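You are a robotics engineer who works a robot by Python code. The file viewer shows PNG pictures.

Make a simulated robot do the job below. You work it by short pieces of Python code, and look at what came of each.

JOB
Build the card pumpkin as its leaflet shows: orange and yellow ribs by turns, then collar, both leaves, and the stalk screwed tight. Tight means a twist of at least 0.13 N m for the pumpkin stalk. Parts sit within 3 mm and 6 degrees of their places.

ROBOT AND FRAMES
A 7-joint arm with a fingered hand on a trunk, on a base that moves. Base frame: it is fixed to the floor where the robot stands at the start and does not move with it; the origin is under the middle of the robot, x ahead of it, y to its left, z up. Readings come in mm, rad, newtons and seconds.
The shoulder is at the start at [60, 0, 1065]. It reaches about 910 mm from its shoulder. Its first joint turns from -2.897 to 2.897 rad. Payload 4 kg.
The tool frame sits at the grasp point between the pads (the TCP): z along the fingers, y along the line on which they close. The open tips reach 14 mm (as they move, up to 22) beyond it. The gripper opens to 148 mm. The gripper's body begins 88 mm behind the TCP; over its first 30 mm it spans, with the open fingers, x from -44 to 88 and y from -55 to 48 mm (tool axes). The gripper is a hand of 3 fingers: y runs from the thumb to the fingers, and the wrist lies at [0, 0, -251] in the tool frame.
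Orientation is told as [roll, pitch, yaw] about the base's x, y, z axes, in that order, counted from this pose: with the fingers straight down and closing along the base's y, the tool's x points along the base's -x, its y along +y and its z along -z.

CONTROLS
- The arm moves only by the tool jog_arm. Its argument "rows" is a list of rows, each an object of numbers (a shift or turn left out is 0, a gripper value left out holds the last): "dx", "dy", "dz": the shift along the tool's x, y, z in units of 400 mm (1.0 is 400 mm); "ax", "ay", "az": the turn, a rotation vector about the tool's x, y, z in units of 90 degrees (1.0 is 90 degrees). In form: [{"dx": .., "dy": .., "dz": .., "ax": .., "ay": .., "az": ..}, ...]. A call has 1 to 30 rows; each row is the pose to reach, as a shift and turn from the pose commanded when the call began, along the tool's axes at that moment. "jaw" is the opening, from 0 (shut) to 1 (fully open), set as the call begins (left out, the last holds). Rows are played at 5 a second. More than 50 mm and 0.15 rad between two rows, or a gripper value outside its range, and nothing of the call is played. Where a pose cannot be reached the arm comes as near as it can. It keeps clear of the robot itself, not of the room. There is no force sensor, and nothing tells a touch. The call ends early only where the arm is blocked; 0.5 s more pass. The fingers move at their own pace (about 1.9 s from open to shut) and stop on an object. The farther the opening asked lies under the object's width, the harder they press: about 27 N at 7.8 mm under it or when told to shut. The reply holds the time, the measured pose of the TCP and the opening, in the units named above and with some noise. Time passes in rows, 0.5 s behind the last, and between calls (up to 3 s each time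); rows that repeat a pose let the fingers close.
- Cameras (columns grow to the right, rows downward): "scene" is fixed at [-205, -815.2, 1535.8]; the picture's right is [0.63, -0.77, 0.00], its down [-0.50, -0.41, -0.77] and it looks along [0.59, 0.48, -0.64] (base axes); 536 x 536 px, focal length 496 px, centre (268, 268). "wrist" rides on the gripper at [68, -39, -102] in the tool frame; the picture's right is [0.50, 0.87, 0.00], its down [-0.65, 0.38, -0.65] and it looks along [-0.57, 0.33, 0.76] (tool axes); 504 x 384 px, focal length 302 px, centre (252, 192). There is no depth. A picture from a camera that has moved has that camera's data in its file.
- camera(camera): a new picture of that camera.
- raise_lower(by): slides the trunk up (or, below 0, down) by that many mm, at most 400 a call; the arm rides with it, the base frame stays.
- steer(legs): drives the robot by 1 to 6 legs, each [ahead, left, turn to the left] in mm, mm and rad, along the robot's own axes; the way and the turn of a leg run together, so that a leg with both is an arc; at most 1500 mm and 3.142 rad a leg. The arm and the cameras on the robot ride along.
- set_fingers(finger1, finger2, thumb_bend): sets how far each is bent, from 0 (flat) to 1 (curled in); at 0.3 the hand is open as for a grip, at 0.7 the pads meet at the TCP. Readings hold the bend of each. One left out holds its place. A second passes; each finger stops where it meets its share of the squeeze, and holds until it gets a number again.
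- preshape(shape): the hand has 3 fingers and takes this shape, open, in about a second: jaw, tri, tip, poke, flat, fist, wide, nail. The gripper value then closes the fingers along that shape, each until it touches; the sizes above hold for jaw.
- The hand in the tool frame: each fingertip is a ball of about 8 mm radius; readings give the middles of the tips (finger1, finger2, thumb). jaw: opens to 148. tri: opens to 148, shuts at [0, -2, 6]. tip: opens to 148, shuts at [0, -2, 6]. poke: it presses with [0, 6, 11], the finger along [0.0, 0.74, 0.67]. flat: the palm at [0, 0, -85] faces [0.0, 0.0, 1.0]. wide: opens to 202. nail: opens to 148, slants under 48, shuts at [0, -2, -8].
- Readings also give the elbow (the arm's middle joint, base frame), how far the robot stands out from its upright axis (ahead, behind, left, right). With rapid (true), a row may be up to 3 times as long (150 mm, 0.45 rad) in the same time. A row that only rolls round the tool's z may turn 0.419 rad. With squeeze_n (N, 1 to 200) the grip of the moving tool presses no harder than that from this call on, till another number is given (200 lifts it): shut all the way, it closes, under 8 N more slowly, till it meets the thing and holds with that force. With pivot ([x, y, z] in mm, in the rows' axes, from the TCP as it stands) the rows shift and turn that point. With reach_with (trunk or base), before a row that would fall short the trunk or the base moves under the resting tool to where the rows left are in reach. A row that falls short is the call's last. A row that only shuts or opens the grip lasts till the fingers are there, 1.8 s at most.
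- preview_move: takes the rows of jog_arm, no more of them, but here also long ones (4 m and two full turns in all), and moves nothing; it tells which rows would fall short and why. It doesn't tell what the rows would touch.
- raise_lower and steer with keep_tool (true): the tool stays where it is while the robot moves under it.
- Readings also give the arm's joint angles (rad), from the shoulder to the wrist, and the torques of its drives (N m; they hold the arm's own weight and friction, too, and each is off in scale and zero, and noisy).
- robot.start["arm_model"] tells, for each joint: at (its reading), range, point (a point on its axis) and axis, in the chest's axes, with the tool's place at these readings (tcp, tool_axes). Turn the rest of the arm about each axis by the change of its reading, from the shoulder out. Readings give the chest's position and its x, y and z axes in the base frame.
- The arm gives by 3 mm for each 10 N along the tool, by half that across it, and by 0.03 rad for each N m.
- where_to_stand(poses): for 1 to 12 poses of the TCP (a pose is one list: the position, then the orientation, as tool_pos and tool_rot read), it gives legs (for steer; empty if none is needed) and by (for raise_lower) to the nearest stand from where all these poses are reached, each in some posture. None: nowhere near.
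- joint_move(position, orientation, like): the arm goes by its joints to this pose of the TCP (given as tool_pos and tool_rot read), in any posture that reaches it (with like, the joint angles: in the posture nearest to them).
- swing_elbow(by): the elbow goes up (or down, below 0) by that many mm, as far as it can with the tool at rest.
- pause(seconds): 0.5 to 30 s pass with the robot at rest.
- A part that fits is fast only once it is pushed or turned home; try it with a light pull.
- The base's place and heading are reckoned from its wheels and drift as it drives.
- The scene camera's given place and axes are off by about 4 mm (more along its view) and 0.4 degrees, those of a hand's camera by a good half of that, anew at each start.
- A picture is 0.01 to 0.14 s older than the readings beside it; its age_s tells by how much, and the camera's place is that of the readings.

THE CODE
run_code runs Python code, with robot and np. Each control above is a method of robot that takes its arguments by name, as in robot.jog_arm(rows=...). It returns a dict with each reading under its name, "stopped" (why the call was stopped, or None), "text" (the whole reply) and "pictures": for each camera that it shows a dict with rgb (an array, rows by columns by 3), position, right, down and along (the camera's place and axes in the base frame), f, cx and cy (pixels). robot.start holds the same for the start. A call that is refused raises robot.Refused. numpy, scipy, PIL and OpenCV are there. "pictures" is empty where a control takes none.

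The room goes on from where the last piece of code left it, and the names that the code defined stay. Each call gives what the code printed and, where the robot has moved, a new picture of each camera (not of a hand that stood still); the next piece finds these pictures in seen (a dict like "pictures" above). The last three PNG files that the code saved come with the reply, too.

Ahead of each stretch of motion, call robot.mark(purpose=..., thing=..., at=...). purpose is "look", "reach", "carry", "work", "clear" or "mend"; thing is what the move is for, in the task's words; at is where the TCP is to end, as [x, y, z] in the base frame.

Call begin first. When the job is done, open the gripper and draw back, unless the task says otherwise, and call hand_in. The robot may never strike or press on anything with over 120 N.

Request:
begin()

```text
The code runs in /workdir/runs/start0.
time_s: 0.0
tool_pos: [50.8, -384.1, 1131.3]
tool_rot: [-0.003, -0.001, 0.0]
width: 148.0
shape: jaw
bend: [0.3, 0.3, 0.3]
fingertips: [[70.5, 41.3, 5.2], [-70.5, 41.4, 6.2], [0.2, -81.6, 5.8]]
joint angles: [-0.346, -0.557, -1.436, 1.667, -0.552, 1.559, -2.632]
joint torques: [0.33, 6.96, 4.25, -4.82, -0.01, -0.01, 0.0]
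elbow: [-91.0, -89.9, 1354.6]
trunk travel left (down, up): [-500.0, 90.0]
robot x, y, heading: [0.1, 0.3, 0.001]
stands out: [261.0, 285.0, 306.0, 476.0]
chest position: [0.1, -0.3, 1064.0]
chest axes: [[1.0, 0.0, 0.0001], [0.0, 1.0, 0.0], [-0.0001, 0.0, 1.0]]
at 0 s; pictures: scene, wrist
```

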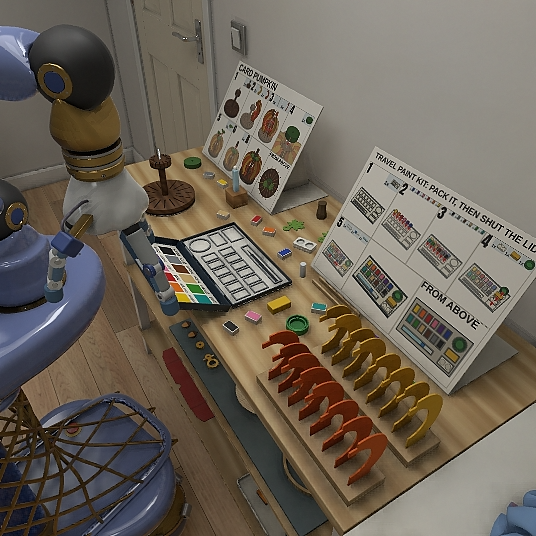

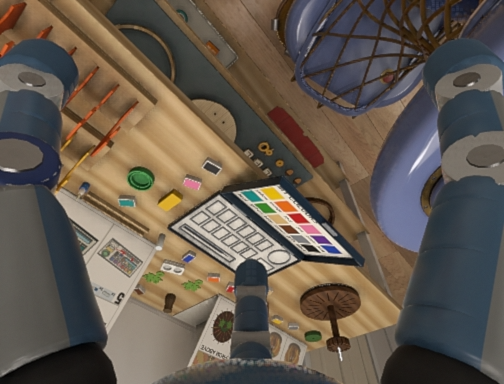

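```python
import numpy as np, cv2, json
from PIL import Image
print(robot.start.keys())
print(robot.start['arm_model'])
S=robot.start['pictures']
for k,v in S.items():
    print(k,{a:b for a,b in v.items() if a!='rgb'})
def crop(p,box,s,name):
    im=Image.fromarray(p['rgb'] if isinstance(p,dict) else p).crop(box)
    im=im.resize((int(im.width*s),int(im.height*s)),Image.BICUBIC); im.save(name)
crop(S['scene'],(190,50,340,220),6,'a.png')
crop(S['scene'],(130,130,350,300),5,'b.png')
crop(S['scene'],(240,280,460,520),4.5,'c.png')
print(robot.start['text'] if 'text' in robot.start else '')
```

```text
dict_keys(['stopped', 'text', 'time_s', 'tool_pos', 'tool_rot', 'width', 'shape', 'bend', 'fingertips', 'joint angles', 'joint torques', 'elbow', 'trunk travel left (down, up)', 'robot x, y, heading', 'stands out', 'chest position', 'chest axes', 'pictures', 'arm_model'])
{'at': [-0.3461, -0.55606, -1.43641, 1.66644, -0.55083, 1.55858, -2.63143], 'range': [[-2.86234, 2.86234], [-1.46608, 2.05949], [-2.56563, 2.56563], [0.03491, 2.56563], [-2.86234, 2.86234], [-2.00713, 2.00713], [-3.00197, 3.00197]], 'point': [[60.1, 0.0, -161.7], [60.1, 0.0, 0.2], [10.0, -18.1, 86.0], [-90.8, -92.9, 288.7], [-56.8, -192.8, 318.7], [50.7, -384.6, 316.3], [50.7, -384.7, 246.3]], 'axis': [[-0.0001, 0.0, -1.0], [-0.3392, 0.9407, 0.0], [-0.4965, -0.179, 0.8494], [0.7464, 0.4116, 0.523], [0.4886, -0.8724, -0.0107], [0.8725, 0.4887, -0.0004], [0.0004, -0.0015, -1.0]], 'slides': [False, False, False, False, False, False, False], 'tcp': [50.8, -385.0, 65.7], 'tool_axes': [[-1.0, -0.0004, -0.0004], [-0.0004, 1.0, -0.0015], [0.0004, -0.0015, -1.0]]}
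scene {'position': array([-205. , -815.2, 1535.8]), 'right': array([ 0.6324, -0.7746,  0.    ]), 'down': array([-0.4971, -0.4059, -0.7669]), 'along': array([ 0.594 ,  0.485 , -0.6418]), 'f': 495.5, 'cx': 268.0, 'cy': 268.0, 'age_s': 0.102}
wrist {'position': array([ -17.5, -423.4, 1231.3]), 'right': array([-5.013e-01,  8.653e-01,  1.000e-04]), 'down': array([0.6552, 0.3794, 0.6533]), 'along': array([ 0.5652,  0.3276, -0.7571]), 'f': 302.0, 'cx': 252.0, 'cy': 192.0, 'age_s': 0.091}
time_s: 0.0
tool_pos: [50.8, -384.1, 1131.3]
tool_rot: [-0.003, -0.001, 0.0]
width: 148.0
shape: jaw
bend: [0.3, 0.3, 0.3]
fingertips: [[70.5, 41.3, 5.2], [-70.5, 41.4, 6.2], [0.2, -81.6, 5.8]]
joint angles: [-0.346, -0.557, -1.436, 1.667, -0.552, 1.559, -2.632]
joint torques: [0.33, 6.96, 4.25, -4.82, -0.01, -0.01, 0.0]
elbow: [-91.0, -89.9, 1354.6]
trunk travel left (down, up): [-500.0, 90.0]
robot x, y, heading: [0.1, 0.3, 0.001]
stands out: [261.0, 285.0, 306.0, 476.0]
chest position: [0.1, -0.3, 1064.0]
chest axes: [[1.0, 0.0, 0.0001], [0.0, 1.0, 0.0], [-0.0001, 0.0, 1.0]]
at 0 s; pictures: a.png, b.png, c.png
```

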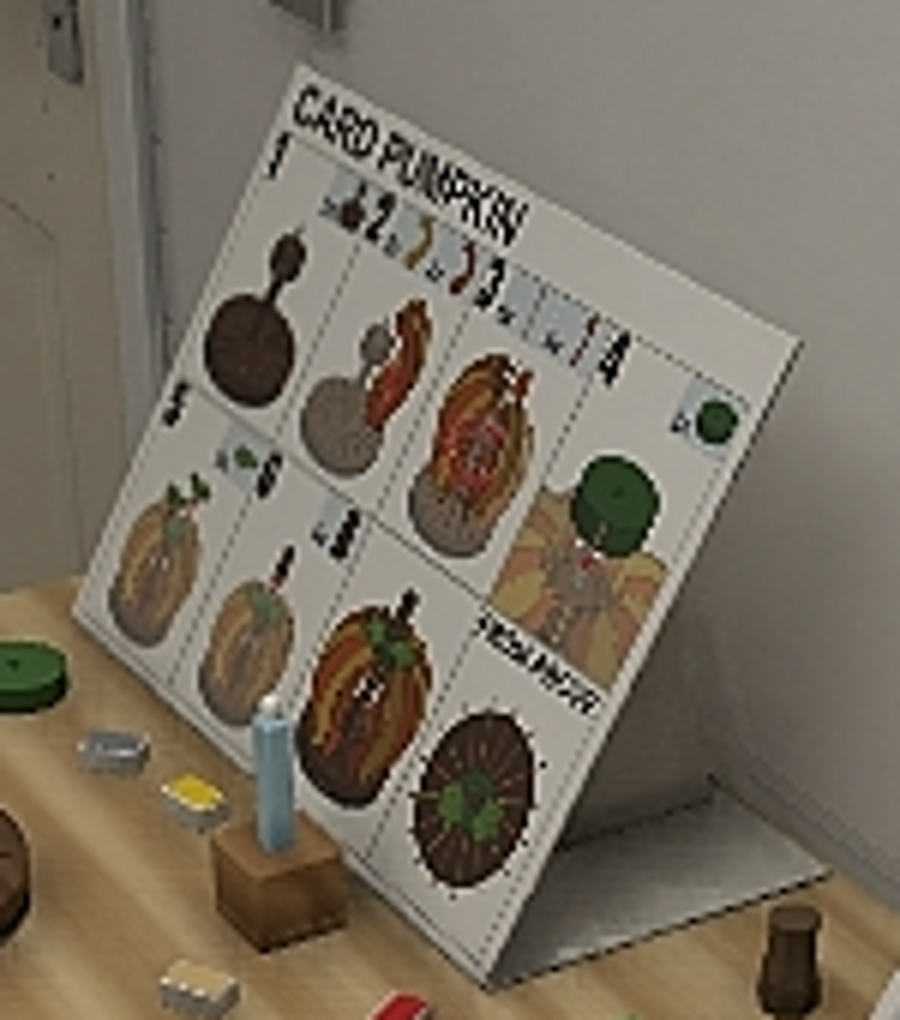

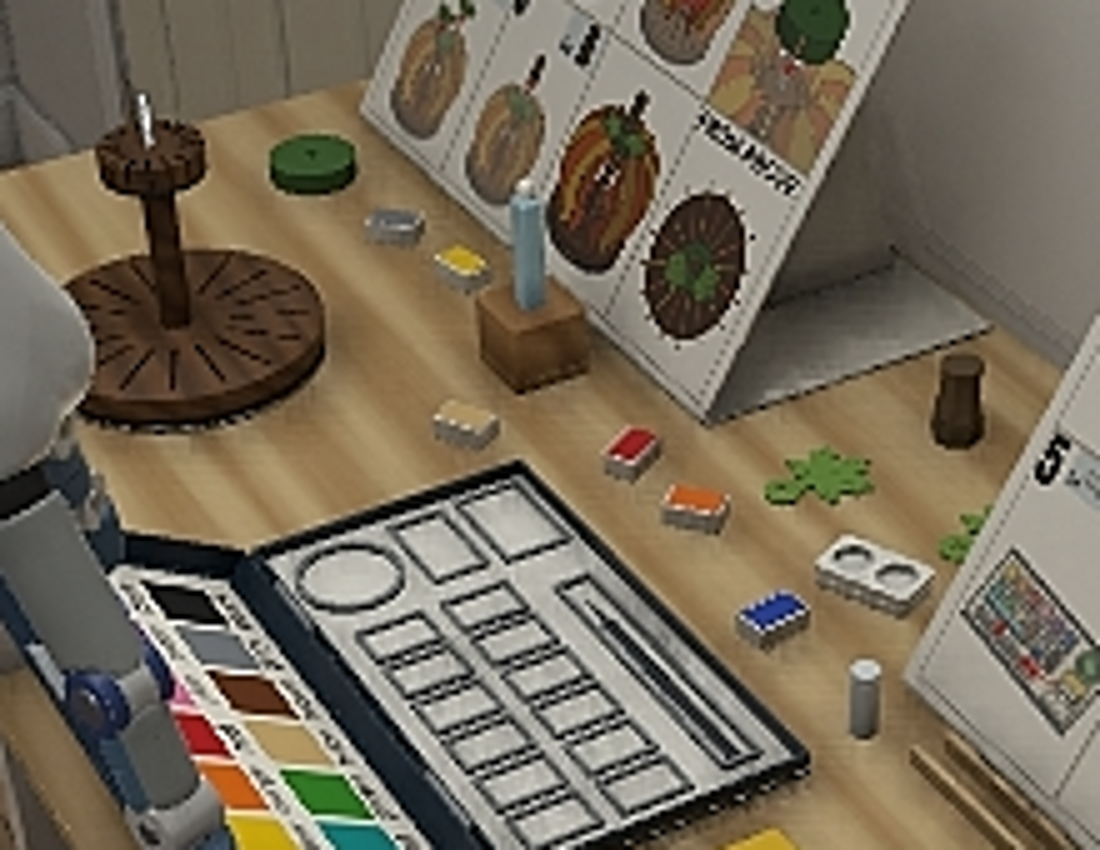

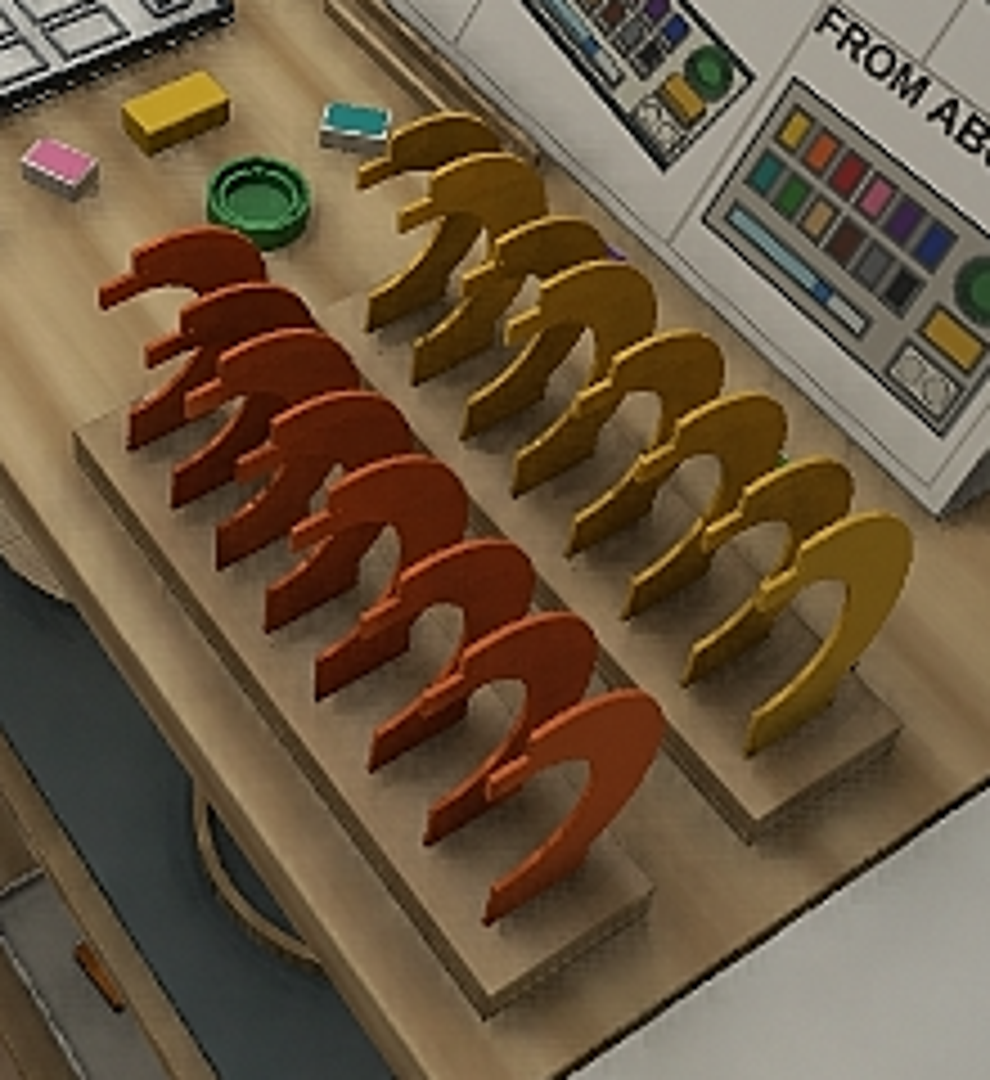

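```python
def grab(cam,n=1):
    ps=[robot.camera(camera=cam)['pictures'][cam] for i in range(n)]
    p=dict(ps[-1]); p['rgb']=np.clip(np.mean([q['rgb'].astype(float) for q in ps],0)+.5,0,255).astype(np.uint8)
    for k in ['position','right','down','along']:
        p[k]=np.mean([q[k] for q in ps],0)
    return p
sc0=grab('scene',10); w0=grab('wrist',8)
crop(sc0,(190,50,340,220),6,'a.png')
crop(w0,(0,0,504,384),2.6,'b.png')
crop(sc0,(0,0,536,536),2.2,'c.png')
print(robot.camera(camera='wrist')['text'])
```

```text
taken
at 0 s; pictures: a.png, b.png, c.png
```

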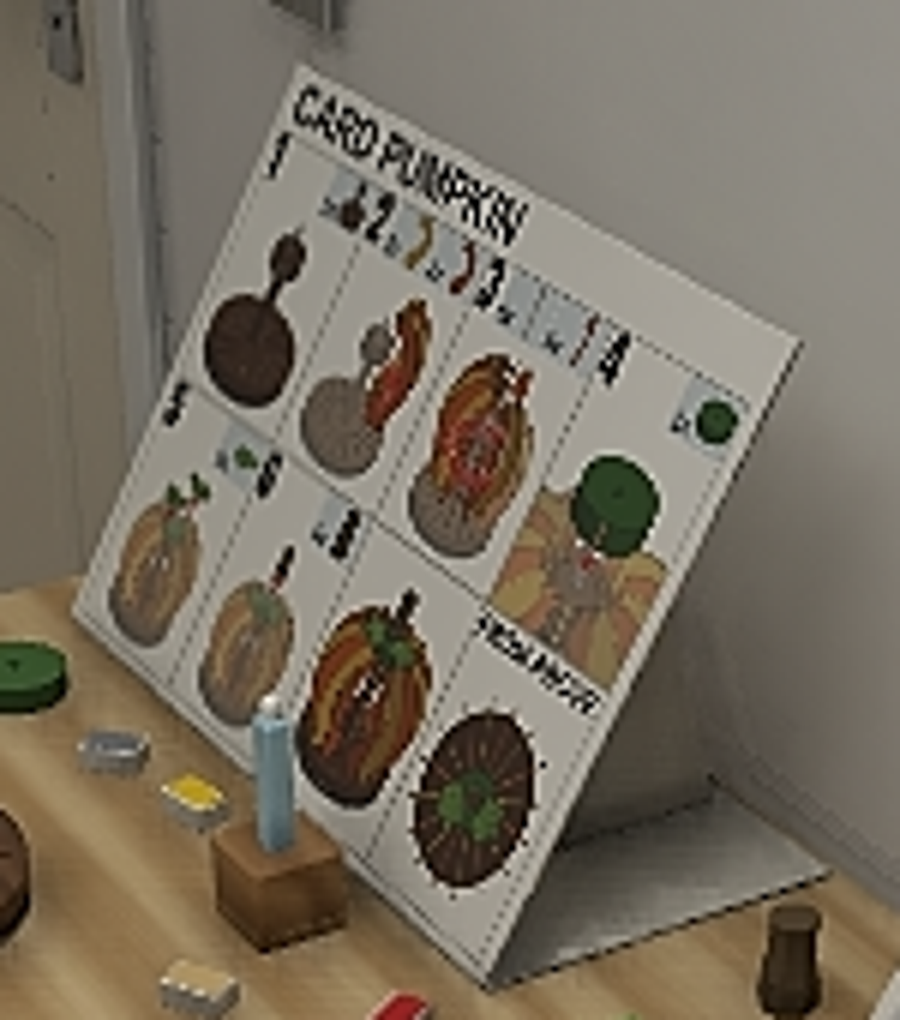

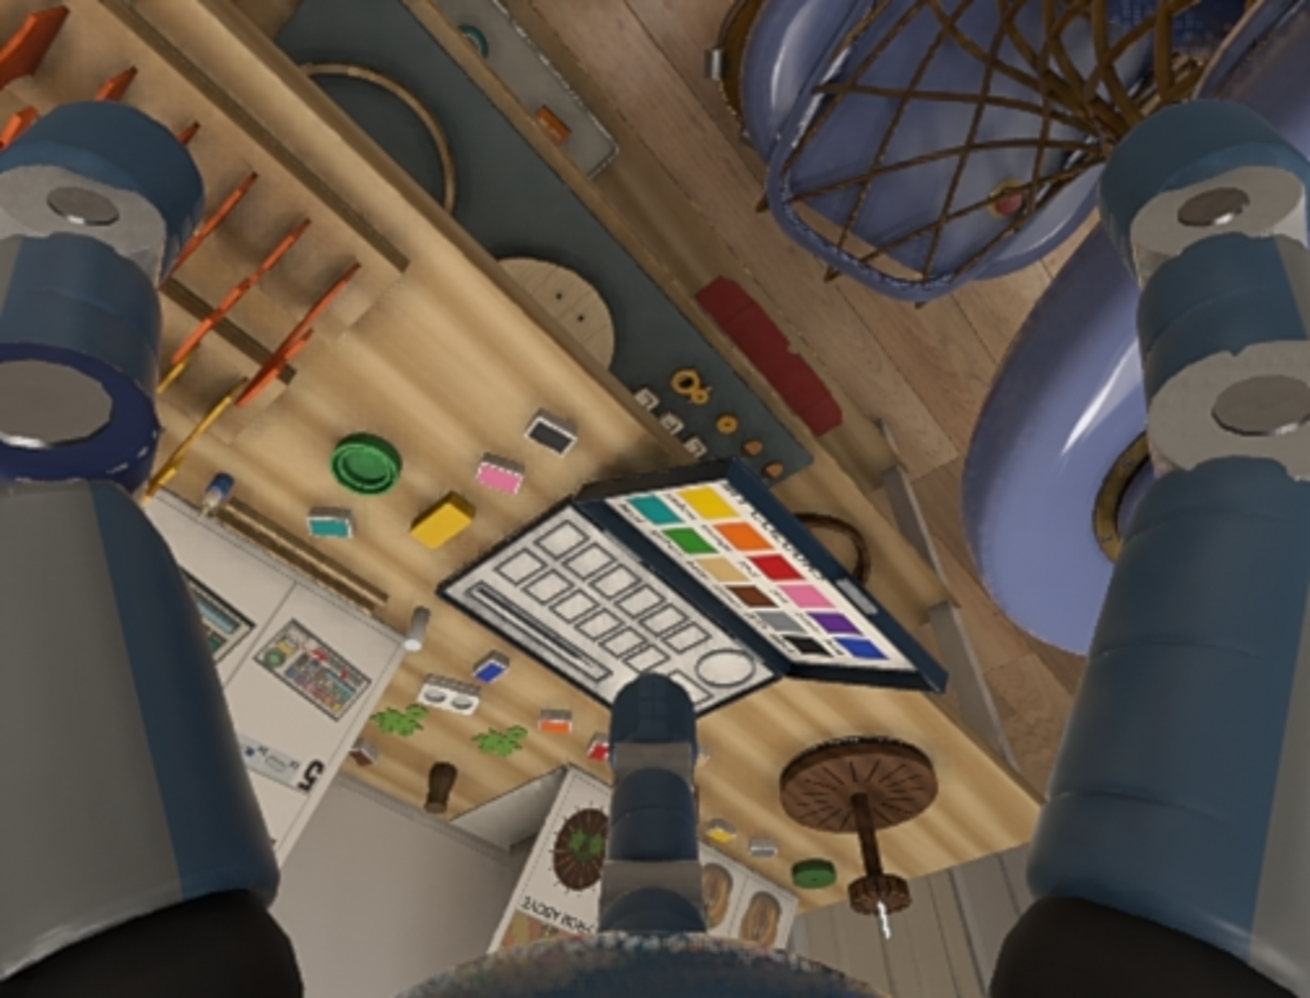

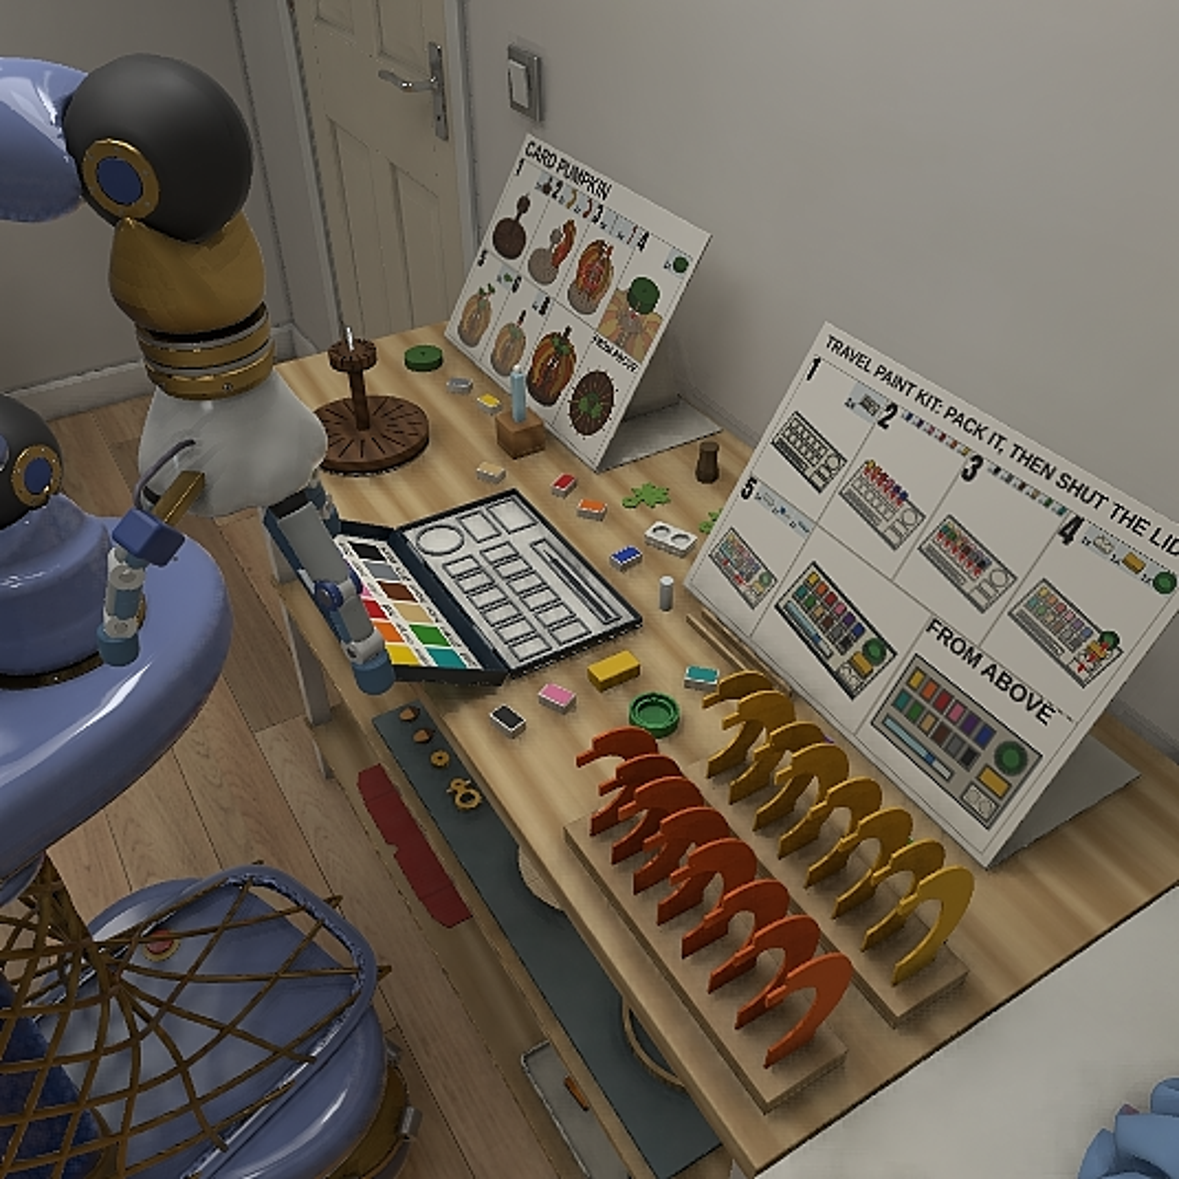

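```python
from scipy.spatial.transform import Rotation as Rot
def ray(p,u,v):
    d=p['along']+p['right']*(u-p['cx'])/p['f']+p['down']*(v-p['cy'])/p['f']
    return np.array(p['position'],float),d/np.linalg.norm(d)
def tri(*obs):
    A=np.zeros((3,3));b=np.zeros(3);rs=[ray(*o) for o in obs]
    for o,d in rs:
        M=np.eye(3)-np.outer(d,d);A+=M;b+=M@o
    X=np.linalg.solve(A,b)
    return X,[round(float(np.linalg.norm(np.cross(X-o,d))),2) for o,d in rs]
def onz(p,u,v,z):
    o,d=ray(p,u,v);return o+d*(z-o[2])/d[2]
def proj(p,X):
    d=np.asarray(X,float)-p['position'];z=d@p['along']
    return np.stack([p['cx']+p['f']*(d@p['right'])/z,p['cy']+p['f']*(d@p['down'])/z],-1)
np.set_printoptions(precision=2,suppress=True,linewidth=160)
F={'collar':((192.4,161),(312.7,335.8)),'rod':((158.4,148.6),(341.2,359.6)),'teal':((319.1,306.2),(126.5,202.7)),
'pink':((240+60/4.5,280+160/4.5),(499/2.6,478/2.6)),'stalk':((130+962/5,130+363/5),(436/2.6,806/2.6)),'rack':((240+75/4.5,280+432/4.5),(405/2.6,270/2.6)),
'postbase':((130+176/5,130+320/5),(860/2.6,797/2.6)),'leaf1':((130+825/5,130+477/5),(497/2.6,741/2.6)),
'lidcorner':((502/2.2,682/2.2),(735/2.6,460/2.6)),'boxcorner':((130+808/5,130+760/5),(440/2.6,590/2.6)),
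'ribfoot':((240+128/4.5,280+447/4.5),(357/2.6,263/2.6)),'pumpleafletcorner':((130+708/5,130+422/5),(568/2.6,765/2.6))}
for k,(a,b) in F.items(): print(k,*tri((sc0,*a),(w0,*b)))
```

```text
collar [685.36 197.86 831.25] [5.19, 5.19]
rod [502.03 109.11 971.  ] [4.36, 4.36]
teal [ 428.52 -433.76  820.51] [0.08, 0.08]
pink [ 322.18 -347.17  822.88] [1.18, 1.18]
stalk [ 714.17 -244.08  851.66] [2.44, 2.44]
rack [ 212.57 -448.84  820.77] [0.94, 0.94]
postbase [483.    88.6  859.19] [1.55, 1.55]
leaf1 [ 629.23 -221.71  818.5 ] [1.36, 1.36]
lidcorner [453.21 -84.74 537.76] [44.88, 44.88]
boxcorner [ 456.79 -341.55  816.04] [0.04, 0.04]
ribfoot [ 217.79 -472.19  826.23] [1.66, 1.66]
pumpleafletcorner [ 627.44 -147.66  821.88] [0.76, 0.76]
at 0 s; pictures: none, as the robot has not moved
```

```python
def ortho(p,z,x0,x1,y0,y1,s,grid=50):
    xs=np.arange(x1,x0,-1/s);ys=np.arange(y1,y0,-1/s)
    X,Y=np.meshgrid(xs,ys,indexing='ij')
    P=np.stack([X,Y,np.full_like(X,z)],-1)
    uv=proj(p,P).astype(np.float32)-0.5
    im=cv2.remap(p['rgb'],uv[...,0],uv[...,1],cv2.INTER_CUBIC)
    if grid:
        for x in np.arange(np.ceil(x0/grid)*grid,x1,grid):
            r=int((x1-x)*s);cv2.line(im,(0,r),(12,r),(0,255,255),1);cv2.putText(im,str(int(x)),(14,r+4),0,.4,(0,255,255),1)
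            for y in np.arange(np.ceil(y0/grid)*grid,y1,grid):
                c=int((y1-y)*s);cv2.circle(im,(c,r),1,(0,255,255),-1)
        for y in np.arange(np.ceil(y0/grid)*grid,y1,grid):
            c=int((y1-y)*s);cv2.line(im,(c,0),(c,12),(0,255,255),1);cv2.putText(im,str(int(y)),(c-15,24),0,.4,(0,255,255),1)
    return im
def save(im,n): Image.fromarray(im).save(n)
save(ortho(sc0,812,100,900,-850,400,1.2),'a.png')
save(ortho(w0,812,100,900,-850,400,1.2),'b.png')
```

```text
at 0 s; pictures: a.png, b.png
```

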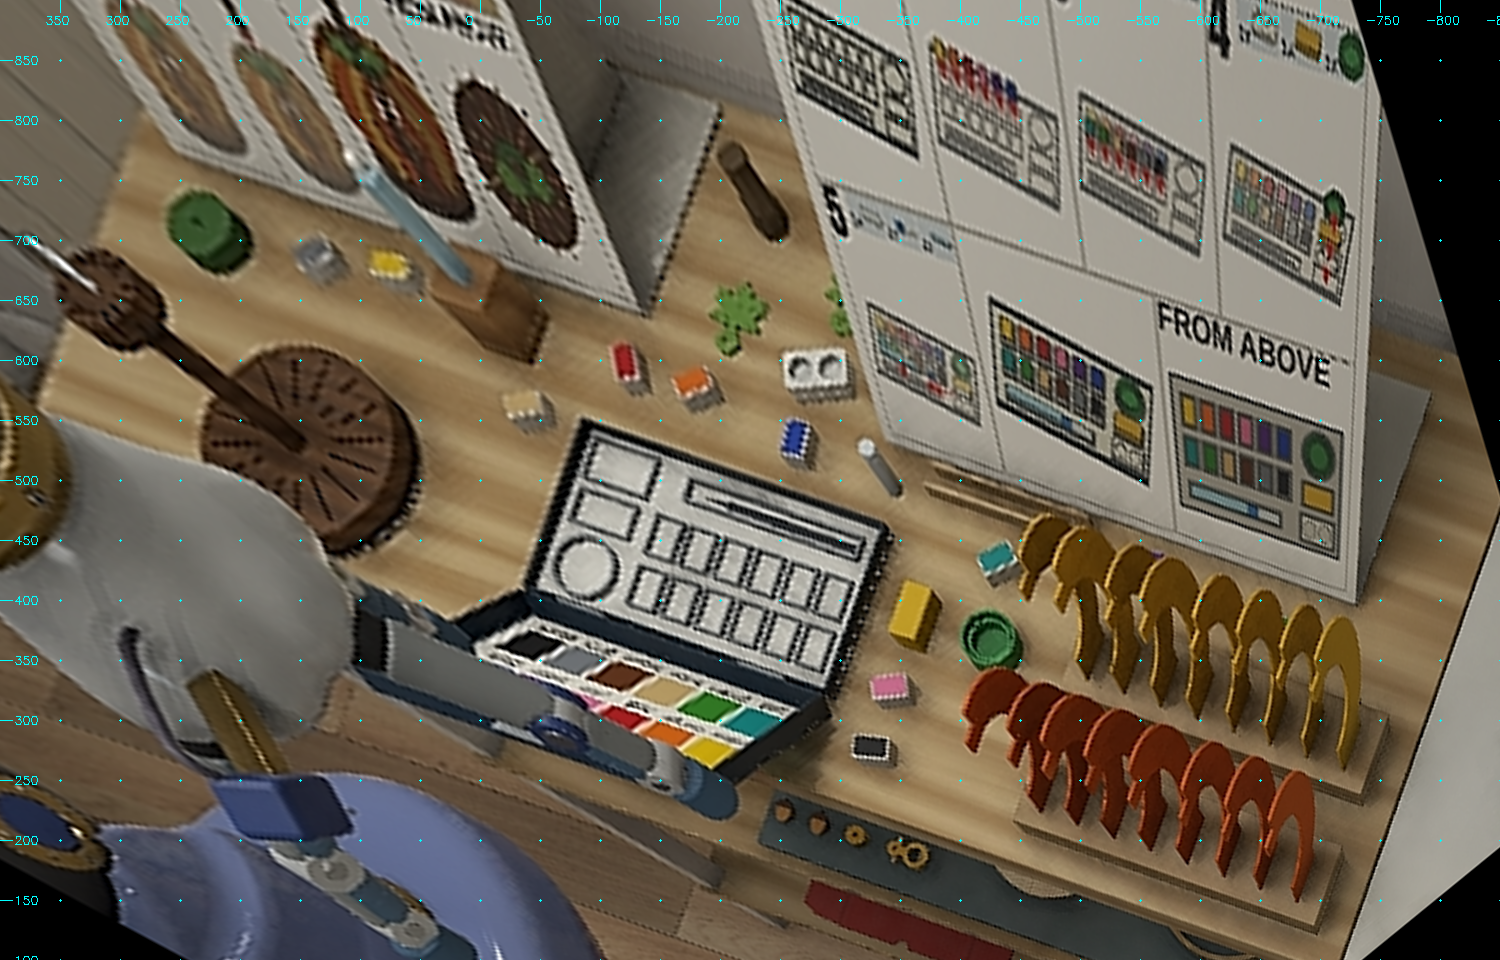

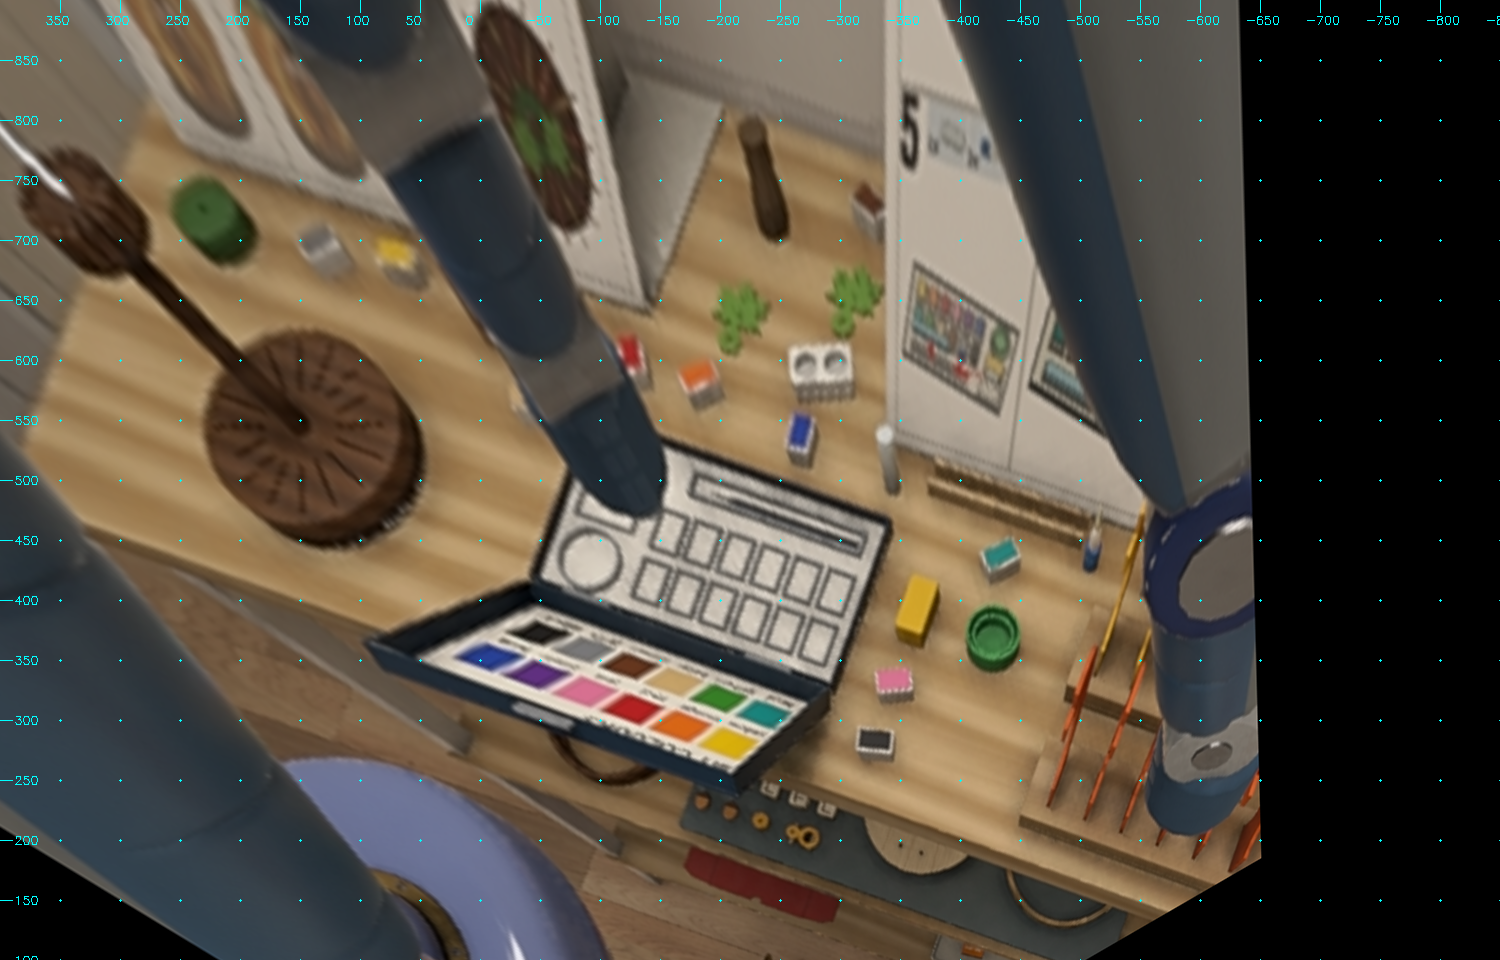

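```python
c=lambda u,v:(240+u/4.5,280+v/4.5)
for z in (820,823,826):
    P=[onz(sc0,*c(*q),z) for q in [(75,432),(488,995),(653,886),(752,820),(900,722)]]
    print(z,np.array(P).tolist().__repr__()[:0],np.array(P)[:,:2].ravel(),np.degrees(np.arctan2(*(P[0]-P[1])[[0,1]])),np.degrees(np.arctan2(*(P[2]-P[1])[[1,0]])))
feetO=[(128,447),(172,506),(218,568),(266,632),(316,700),(370,770),(425,845),(486,922)]
feetY=[(368,331),(414,383),(463,438),(515,495),(568,555),(624,618),(684,685),(748,756)]
FO=np.array([onz(sc0,*c(*q),823) for q in feetO]);FY=np.array([onz(sc0,*c(*q),823) for q in feetY])
print(FO,np.linalg.norm(np.diff(FO,axis=0),axis=1));print(FY,np.linalg.norm(np.diff(FY,axis=0),axis=1))
def planeview(p,O,U,V,u0,u1,v0,v1,s,grid=10):
    us=np.arange(u0,u1,1/s);vs=np.arange(v1,v0,-1/s)
    Vv,Uu=np.meshgrid(vs,us,indexing='ij')
    P=np.asarray(O,float)+Uu[...,None]*np.asarray(U,float)+Vv[...,None]*np.asarray(V,float)
    uv=proj(p,P).astype(np.float32)-0.5
    im=cv2.remap(p['rgb'],uv[...,0],uv[...,1],cv2.INTER_CUBIC)
    if grid:
        for u in np.arange(np.ceil(u0/grid)*grid,u1,grid):
            cc=int(round((u-u0)*s));cv2.putText(im,str(int(u)),(cc-8,12),0,.4,(0,255,255),1)
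            for v in np.arange(np.ceil(v0/grid)*grid,v1,grid):
                cv2.circle(im,(cc,int(round((v1-v)*s))),1,(0,255,255),-1)
        for v in np.arange(np.ceil(v0/grid)*grid,v1,grid):
            cv2.putText(im,str(int(v)),(0,int(round((v1-v)*s))+4),0,.4,(0,255,255),1)
    return im
th=np.radians(-18.5);n=np.array([np.cos(th),np.sin(th),0]);t=np.array([-np.sin(th),np.cos(th),0]);Z=np.array([0,0,1.])
save(np.hstack([planeview(sc0,FO[-1],n,Z,-30,100,-20,150,5.5),planeview(sc0,FY[-1],n,Z,-30,100,-20,150,5.5)]),'a.png')
# leaflet homography
src=np.float32([[190+300/6,50+65/6],[190+800/6,50+340/6],[190+487/6,50+990/6],[190+72/6,50+615/6]])-0.5
H=cv2.getPerspectiveTransform(src,np.float32([[0,0],[1400,0],[1400,950],[0,950]]))
save(cv2.warpPerspective(sc0['rgb'],H,(1400,950),flags=cv2.INTER_CUBIC),'b.png')
```

```text
820  [ 211.93 -448.66  125.42 -695.05  190.99 -718.18  233.03 -732.84  299.55 -756.23] 19.345647912325934 -19.43081048467476
823  [ 210.18 -450.19  124.04 -695.56  189.33 -718.59  231.19 -733.19  297.44 -756.48] 19.345647912325944 -19.43081048467468
826  [ 208.43 -451.73  122.65 -696.06  187.67 -719.    229.36 -733.53  295.32 -756.73] 19.345647912325944 -19.430810484674787
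[[ 217.78 -471.02  823.  ]
 [ 206.92 -501.62  823.  ]
 [ 196.01 -532.15  823.  ]
 [ 185.43 -562.25  823.  ]
 [ 174.52 -592.34  823.  ]
 [ 164.42 -622.41  823.  ]
 [ 153.56 -652.2   823.  ]
 [ 143.94 -682.29  823.  ]] [32.47 32.42 31.91 32.01 31.72 31.7  31.59]
[[ 326.05 -510.6   823.  ]
 [ 315.37 -540.38  823.  ]
 [ 304.67 -570.55  823.  ]
 [ 294.39 -600.73  823.  ]
 [ 283.67 -630.49  823.  ]
 [ 273.04 -660.32  823.  ]
 [ 262.4  -690.59  823.  ]
 [ 251.8  -721.13  823.  ]] [31.63 32.01 31.88 31.63 31.67 32.08 32.32]
at 0 s; pictures: a.png, b.png
```

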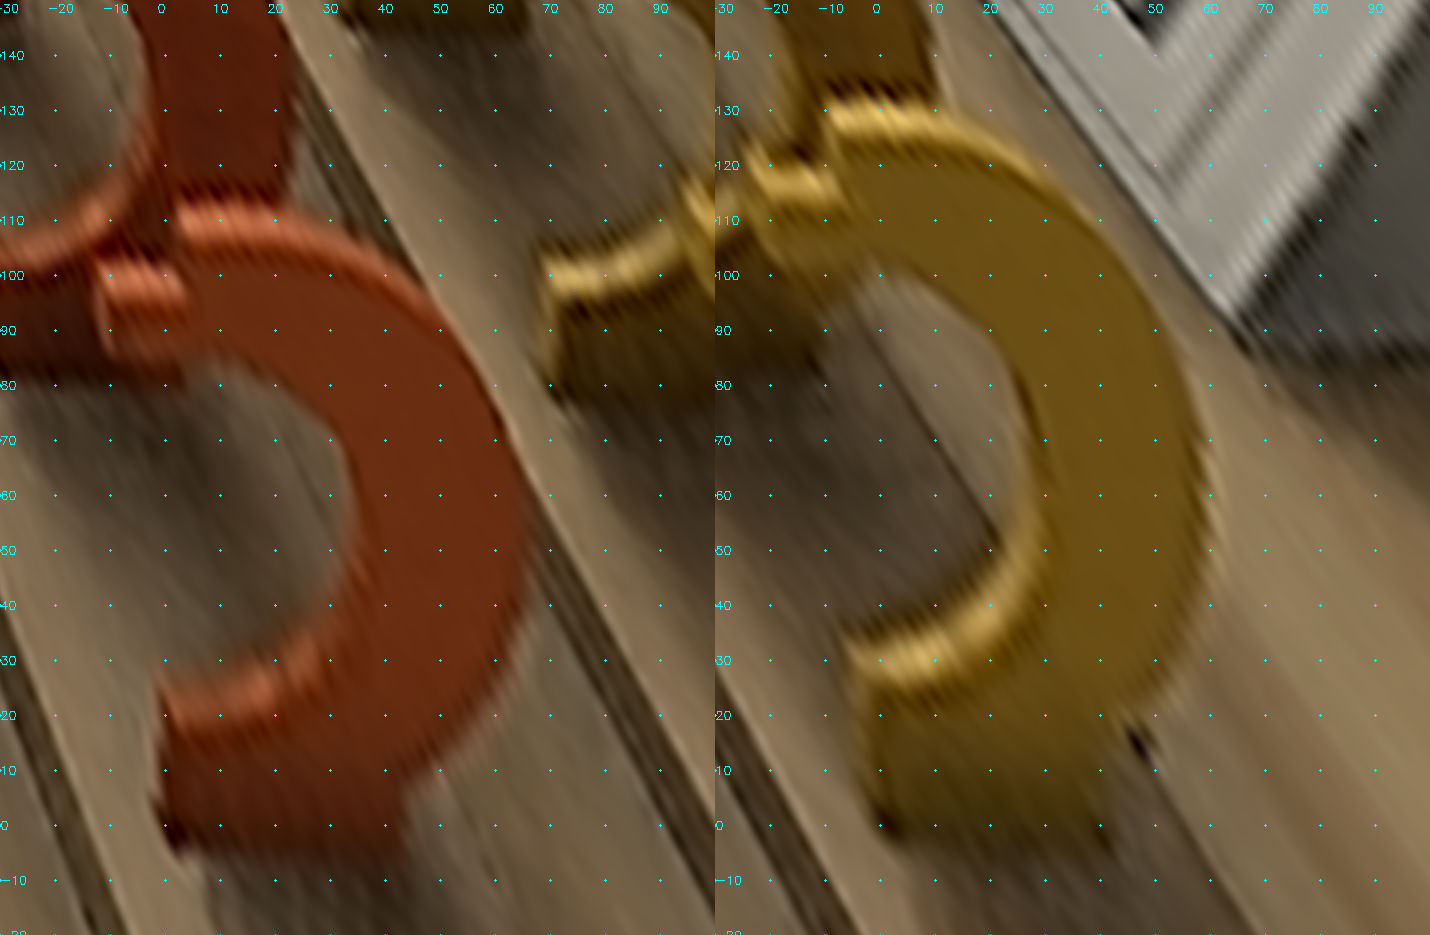

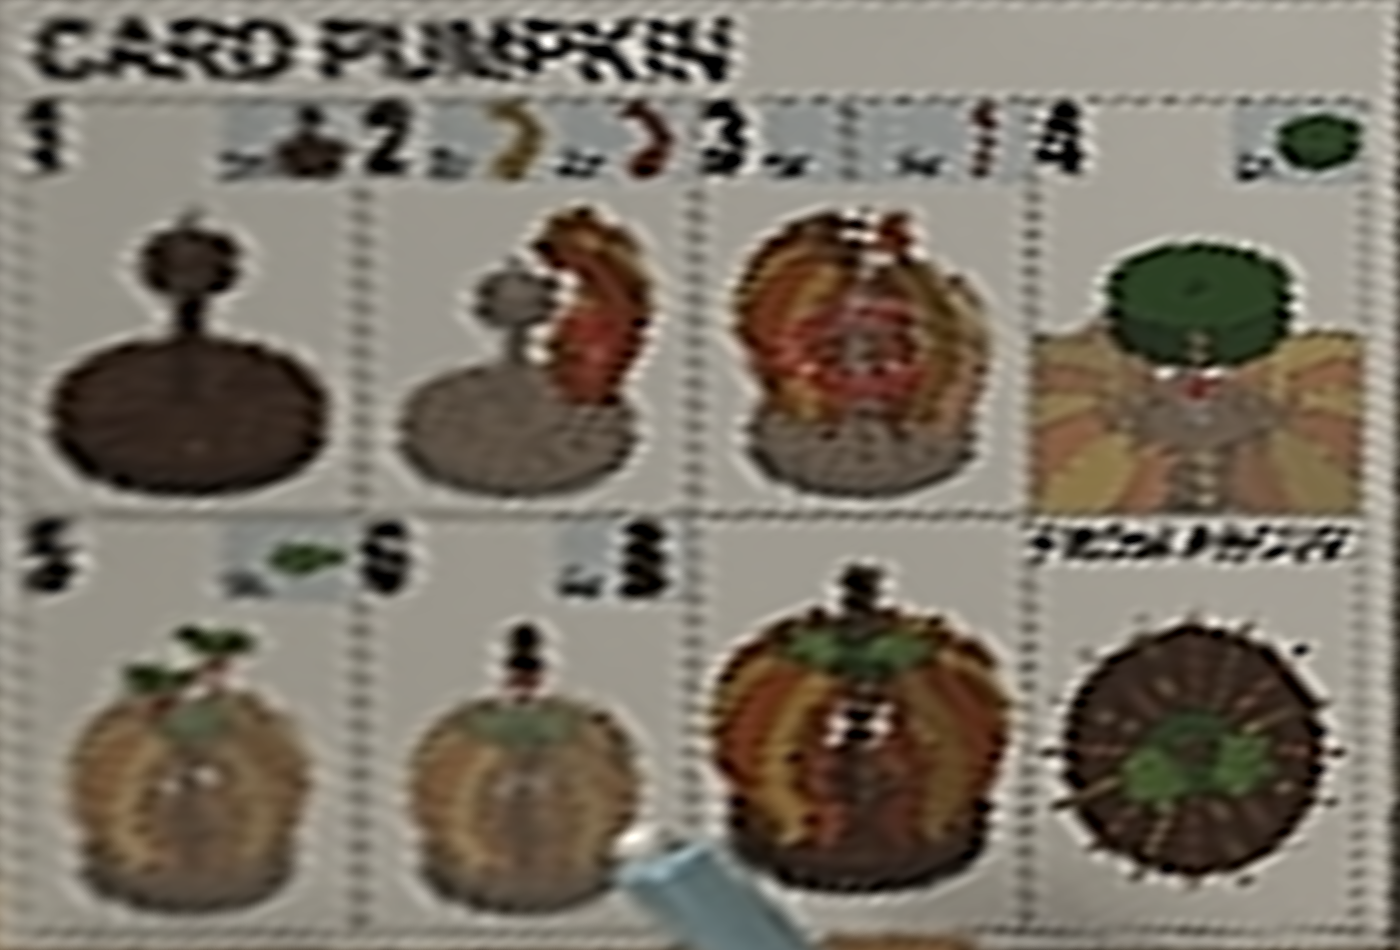

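```python
AM=robot.start['arm_model']
q0=np.array(AM['at']);PT=np.array(AM['point']);AX=np.array(AM['axis']);AX/=np.linalg.norm(AX,axis=1)[:,None]
QR=np.array(AM['range']);T0=np.array(AM['tcp']);R0=np.array(AM['tool_axes']).T
def fk(q,full=False):
    R=np.eye(3);p=np.zeros(3);pts=[];axs=[]
    for i in range(7):
        pts.append(R@PT[i]+p);axs.append(R@AX[i])
        Ri=Rot.from_rotvec(AX[i]*(q[i]-q0[i])).as_matrix()
        p=R@(PT[i]-Ri@PT[i])+p;R=R@Ri
    if full: return R@T0+p,R@R0,np.array(pts),np.array(axs)
    return R@T0+p,R@R0
for e in (0.035,0.3,0.5,0.7,1.0,1.3):
    q=q0.copy();q[3]=e;_,_,pts,_=fk(q,True);print(e,np.linalg.norm(pts[5]-pts[1]))
th=np.radians(-19.4);n=np.array([np.cos(th),np.sin(th),0]);t=np.array([-np.sin(th),np.cos(th),0])
nt=lambda P:np.array([np.asarray(P)@n,np.asarray(P)@t,np.asarray(P)[...,2]]).T
# lid corners, table edge
print('lid',nt(tri((sc0,385/2.2,680/2.2),(w0,735/2.6,460/2.6))[0]),tri((sc0,385/2.2,680/2.2),(w0,735/2.6,460/2.6))[1])
for uv in [(300/2.6,70/2.6),(650/2.6,440/2.6),(1040/2.6,820/2.6)]: print('edge',nt(onz(w0,*uv,808)))
print('lid2',nt(onz(w0,945/2.6,690/2.6,920)))
print('leaflet top',[nt(onz(sc0,*uv,z)) for uv in [(190+800/6,50+340/6),(828/2.2,322/2.2)] for z in (1050,1080)])
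for nm,uv,z in [('core',(130+176/5,130+320/5),825),('collar',(192.4,161),820),('stalk',(130+962/5,130+363/5),851),('leaf',(130+825/5,130+477/5),810)]: print(nm,onz(sc0,*uv,z),nt(onz(sc0,*uv,z)))
print(nt(FO[[0,-1]]),nt(FY[[0,-1]]))
RB=np.diag([-1.,1,-1])
def rpy2R(r): return Rot.from_euler('xyz',r).as_matrix()@RB
def R2rpy(R): return Rot.from_matrix(R@RB).as_euler('xyz')
def Rgrip(phi,beta=0):
    # tool x = outward direction at azimuth phi; beta>0: fingers point outward
    x=np.array([np.cos(phi),np.sin(phi),0]);z=-Z;y=np.cross(z,x)
    return np.stack([x,y,z],1)@Rot.from_rotvec([0,beta,0]).as_matrix()
pose=lambda p,R:[float(a) for a in p]+[float(a) for a in R2rpy(R)]
poses=[pose(FY[-1]+35*n+Z*110,Rgrip(th)),pose(FY[-1]+35*n+Z*180,Rgrip(th)),pose(FO[0]+35*n+Z*110,Rgrip(th))]
C=np.array([505,115,935.])
for ph in np.radians([0,45,90,180,270]): poses.append(pose(C+62*np.array([np.cos(ph),np.sin(ph),0]),Rgrip(ph)))
print(robot.where_to_stand(poses=poses)['text'])
```

```text
0.035 661.1069453241543
0.3 663.4313259010288
0.5 657.4821141244435
0.7 644.9662637636643
1.0 614.1716257915483
1.3 569.5915281688291
lid [ 285.18 -139.42  839.12] [0.88, 0.88]
edge [ 313.81 -447.61  808.  ]
edge [ 330.04 -169.44  808.  ]
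edge [342.39 501.84 808.  ]
lid2 [261.1   50.79 920.  ]
leaflet top [array([ 824.87,  123.26, 1050.  ]), array([ 778.71,   63.96, 1080.  ]), array([ 792.82, -113.52, 1050.  ]), array([ 748.64, -158.2 , 1080.  ])]
core [518.97 136.98 825.  ] [444.   301.58 825.  ]
collar [704.21 223.24 820.  ] [590.07 444.48 820.  ]
stalk [ 718.54 -240.67  851.  ] [757.69  11.67 851.  ]
leaf [ 640.95 -213.14  810.  ] [675.36  11.86 810.  ]
[[ 361.87 -371.93  823.  ]
 [ 362.4  -595.74  823.  ]] [[ 477.14 -373.31  823.  ]
 [ 477.03 -596.55  823.  ]]
legs: None
by: None
at 0 s; pictures: scene, wrist
```

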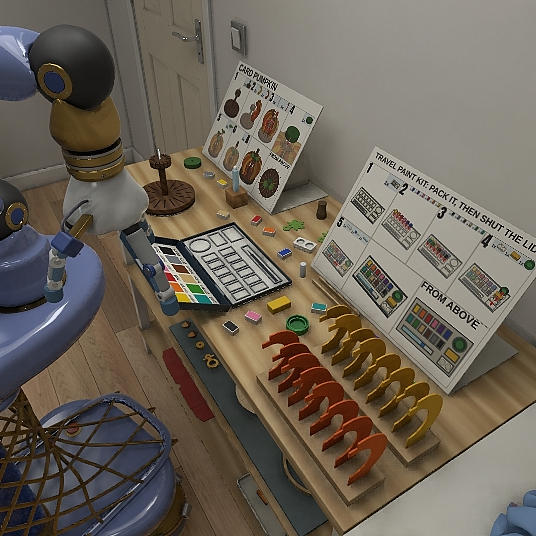

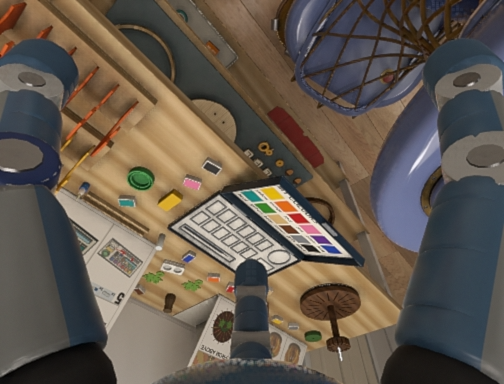

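```python
wp=lambda u,v:(u/2.6,v/2.6)
for z in (812,820,828):
    print('hinge',z,nt(onz(w0,*wp(580,497),z)),nt(onz(w0,*wp(787,672),z)),'box far',nt(onz(w0,*wp(440,590),z)))
for z in (840,860,880,900,920,940):
    print('lid',z,nt(onz(w0,*wp(735,460),z)),nt(onz(w0,*wp(945,690),z)))
# rim silhouettes: closest approach of rays to vertical axis at given heights
for nm,p,pts in [('sc',sc0,[(232/2.2,610/2.2),(215/2.2,560/2.2),(200/2.2,700/2.2),(100/2.2,805/2.2),(150/2.2,522/2.2)]),('w',w0,[wp(962,530),wp(985,610),wp(1070,652),wp(1000,370),wp(1090,245)])]:
    for uv in pts:
        print(nm,[onz(p,*uv,z)[:2].round(0).tolist() for z in (700,750,800,850,900)])
im=cv2.resize(sc0['rgb'],None,fx=2.2,fy=2.2,interpolation=cv2.INTER_CUBIC)
im2=cv2.resize(w0['rgb'],None,fx=2.2,fy=2.2,interpolation=cv2.INTER_CUBIC)
a=np.linspace(0,2*np.pi,200)
for R_,z,col in [(200,850,(255,0,0)),(230,800,(0,255,0)),(260,300,(255,255,0))]:
    P=np.stack([R_*np.cos(a),R_*np.sin(a),np.full_like(a,z)],1)
    for I,p in ((im,sc0),(im2,w0)):
        for uv in proj(p,P): cv2.circle(I,tuple((uv*2.2).astype(int).tolist()),1,col,-1)
save(im,'a.png');save(im2,'b.png')
```

```text
hinge 812 [ 398.01 -166.    812.  ] [400.98  95.57 812.  ] box far [ 548.33 -168.18  812.  ]
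hinge 820 [ 392.78 -170.56  820.  ] [395.7   86.01 820.  ] box far [ 540.24 -172.7   820.  ]
hinge 828 [ 387.56 -175.13  828.  ] [390.42  76.46 828.  ] box far [ 532.15 -177.22  828.  ]
lid 840 [ 283.91 -140.56  840.  ] [296.3  167.97 840.  ]
lid 860 [ 275.75 -154.08  860.  ] [287.5  138.67 860.  ]
lid 880 [ 267.58 -167.61  880.  ] [278.7  109.38 880.  ]
lid 900 [ 259.41 -181.13  900.  ] [269.9   80.08 900.  ]
lid 920 [ 251.25 -194.66  920.  ] [261.1   50.79 920.  ]
lid 940 [ 243.08 -208.18  940.  ] [252.3  21.5 940. ]
sc [[276.0, 117.0], [247.0, 61.0], [218.0, 5.0], [189.0, -51.0], [161.0, -106.0]]
sc [[320.0, 211.0], [289.0, 149.0], [257.0, 88.0], [226.0, 27.0], [194.0, -35.0]]
sc [[164.0, 22.0], [142.0, -28.0], [120.0, -78.0], [98.0, -128.0], [76.0, -178.0]]
sc [[18.0, -22.0], [5.0, -70.0], [-9.0, -117.0], [-22.0, -165.0], [-35.0, -212.0]]
sc [[315.0, 342.0], [284.0, 272.0], [253.0, 203.0], [222.0, 134.0], [191.0, 65.0]]
w [[269.0, 71.0], [242.0, 24.0], [215.0, -22.0], [188.0, -69.0], [161.0, -115.0]]
w [[340.0, 172.0], [306.0, 116.0], [273.0, 60.0], [239.0, 4.0], [205.0, -52.0]]
w [[343.0, 301.0], [309.0, 233.0], [275.0, 164.0], [242.0, 96.0], [208.0, 28.0]]
w [[128.0, -27.0], [115.0, -64.0], [101.0, -102.0], [87.0, -139.0], [73.0, -176.0]]
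w [[24.0, -48.0], [20.0, -84.0], [16.0, -119.0], [12.0, -154.0], [8.0, -189.0]]
at 0 s; pictures: a.png, b.png
```

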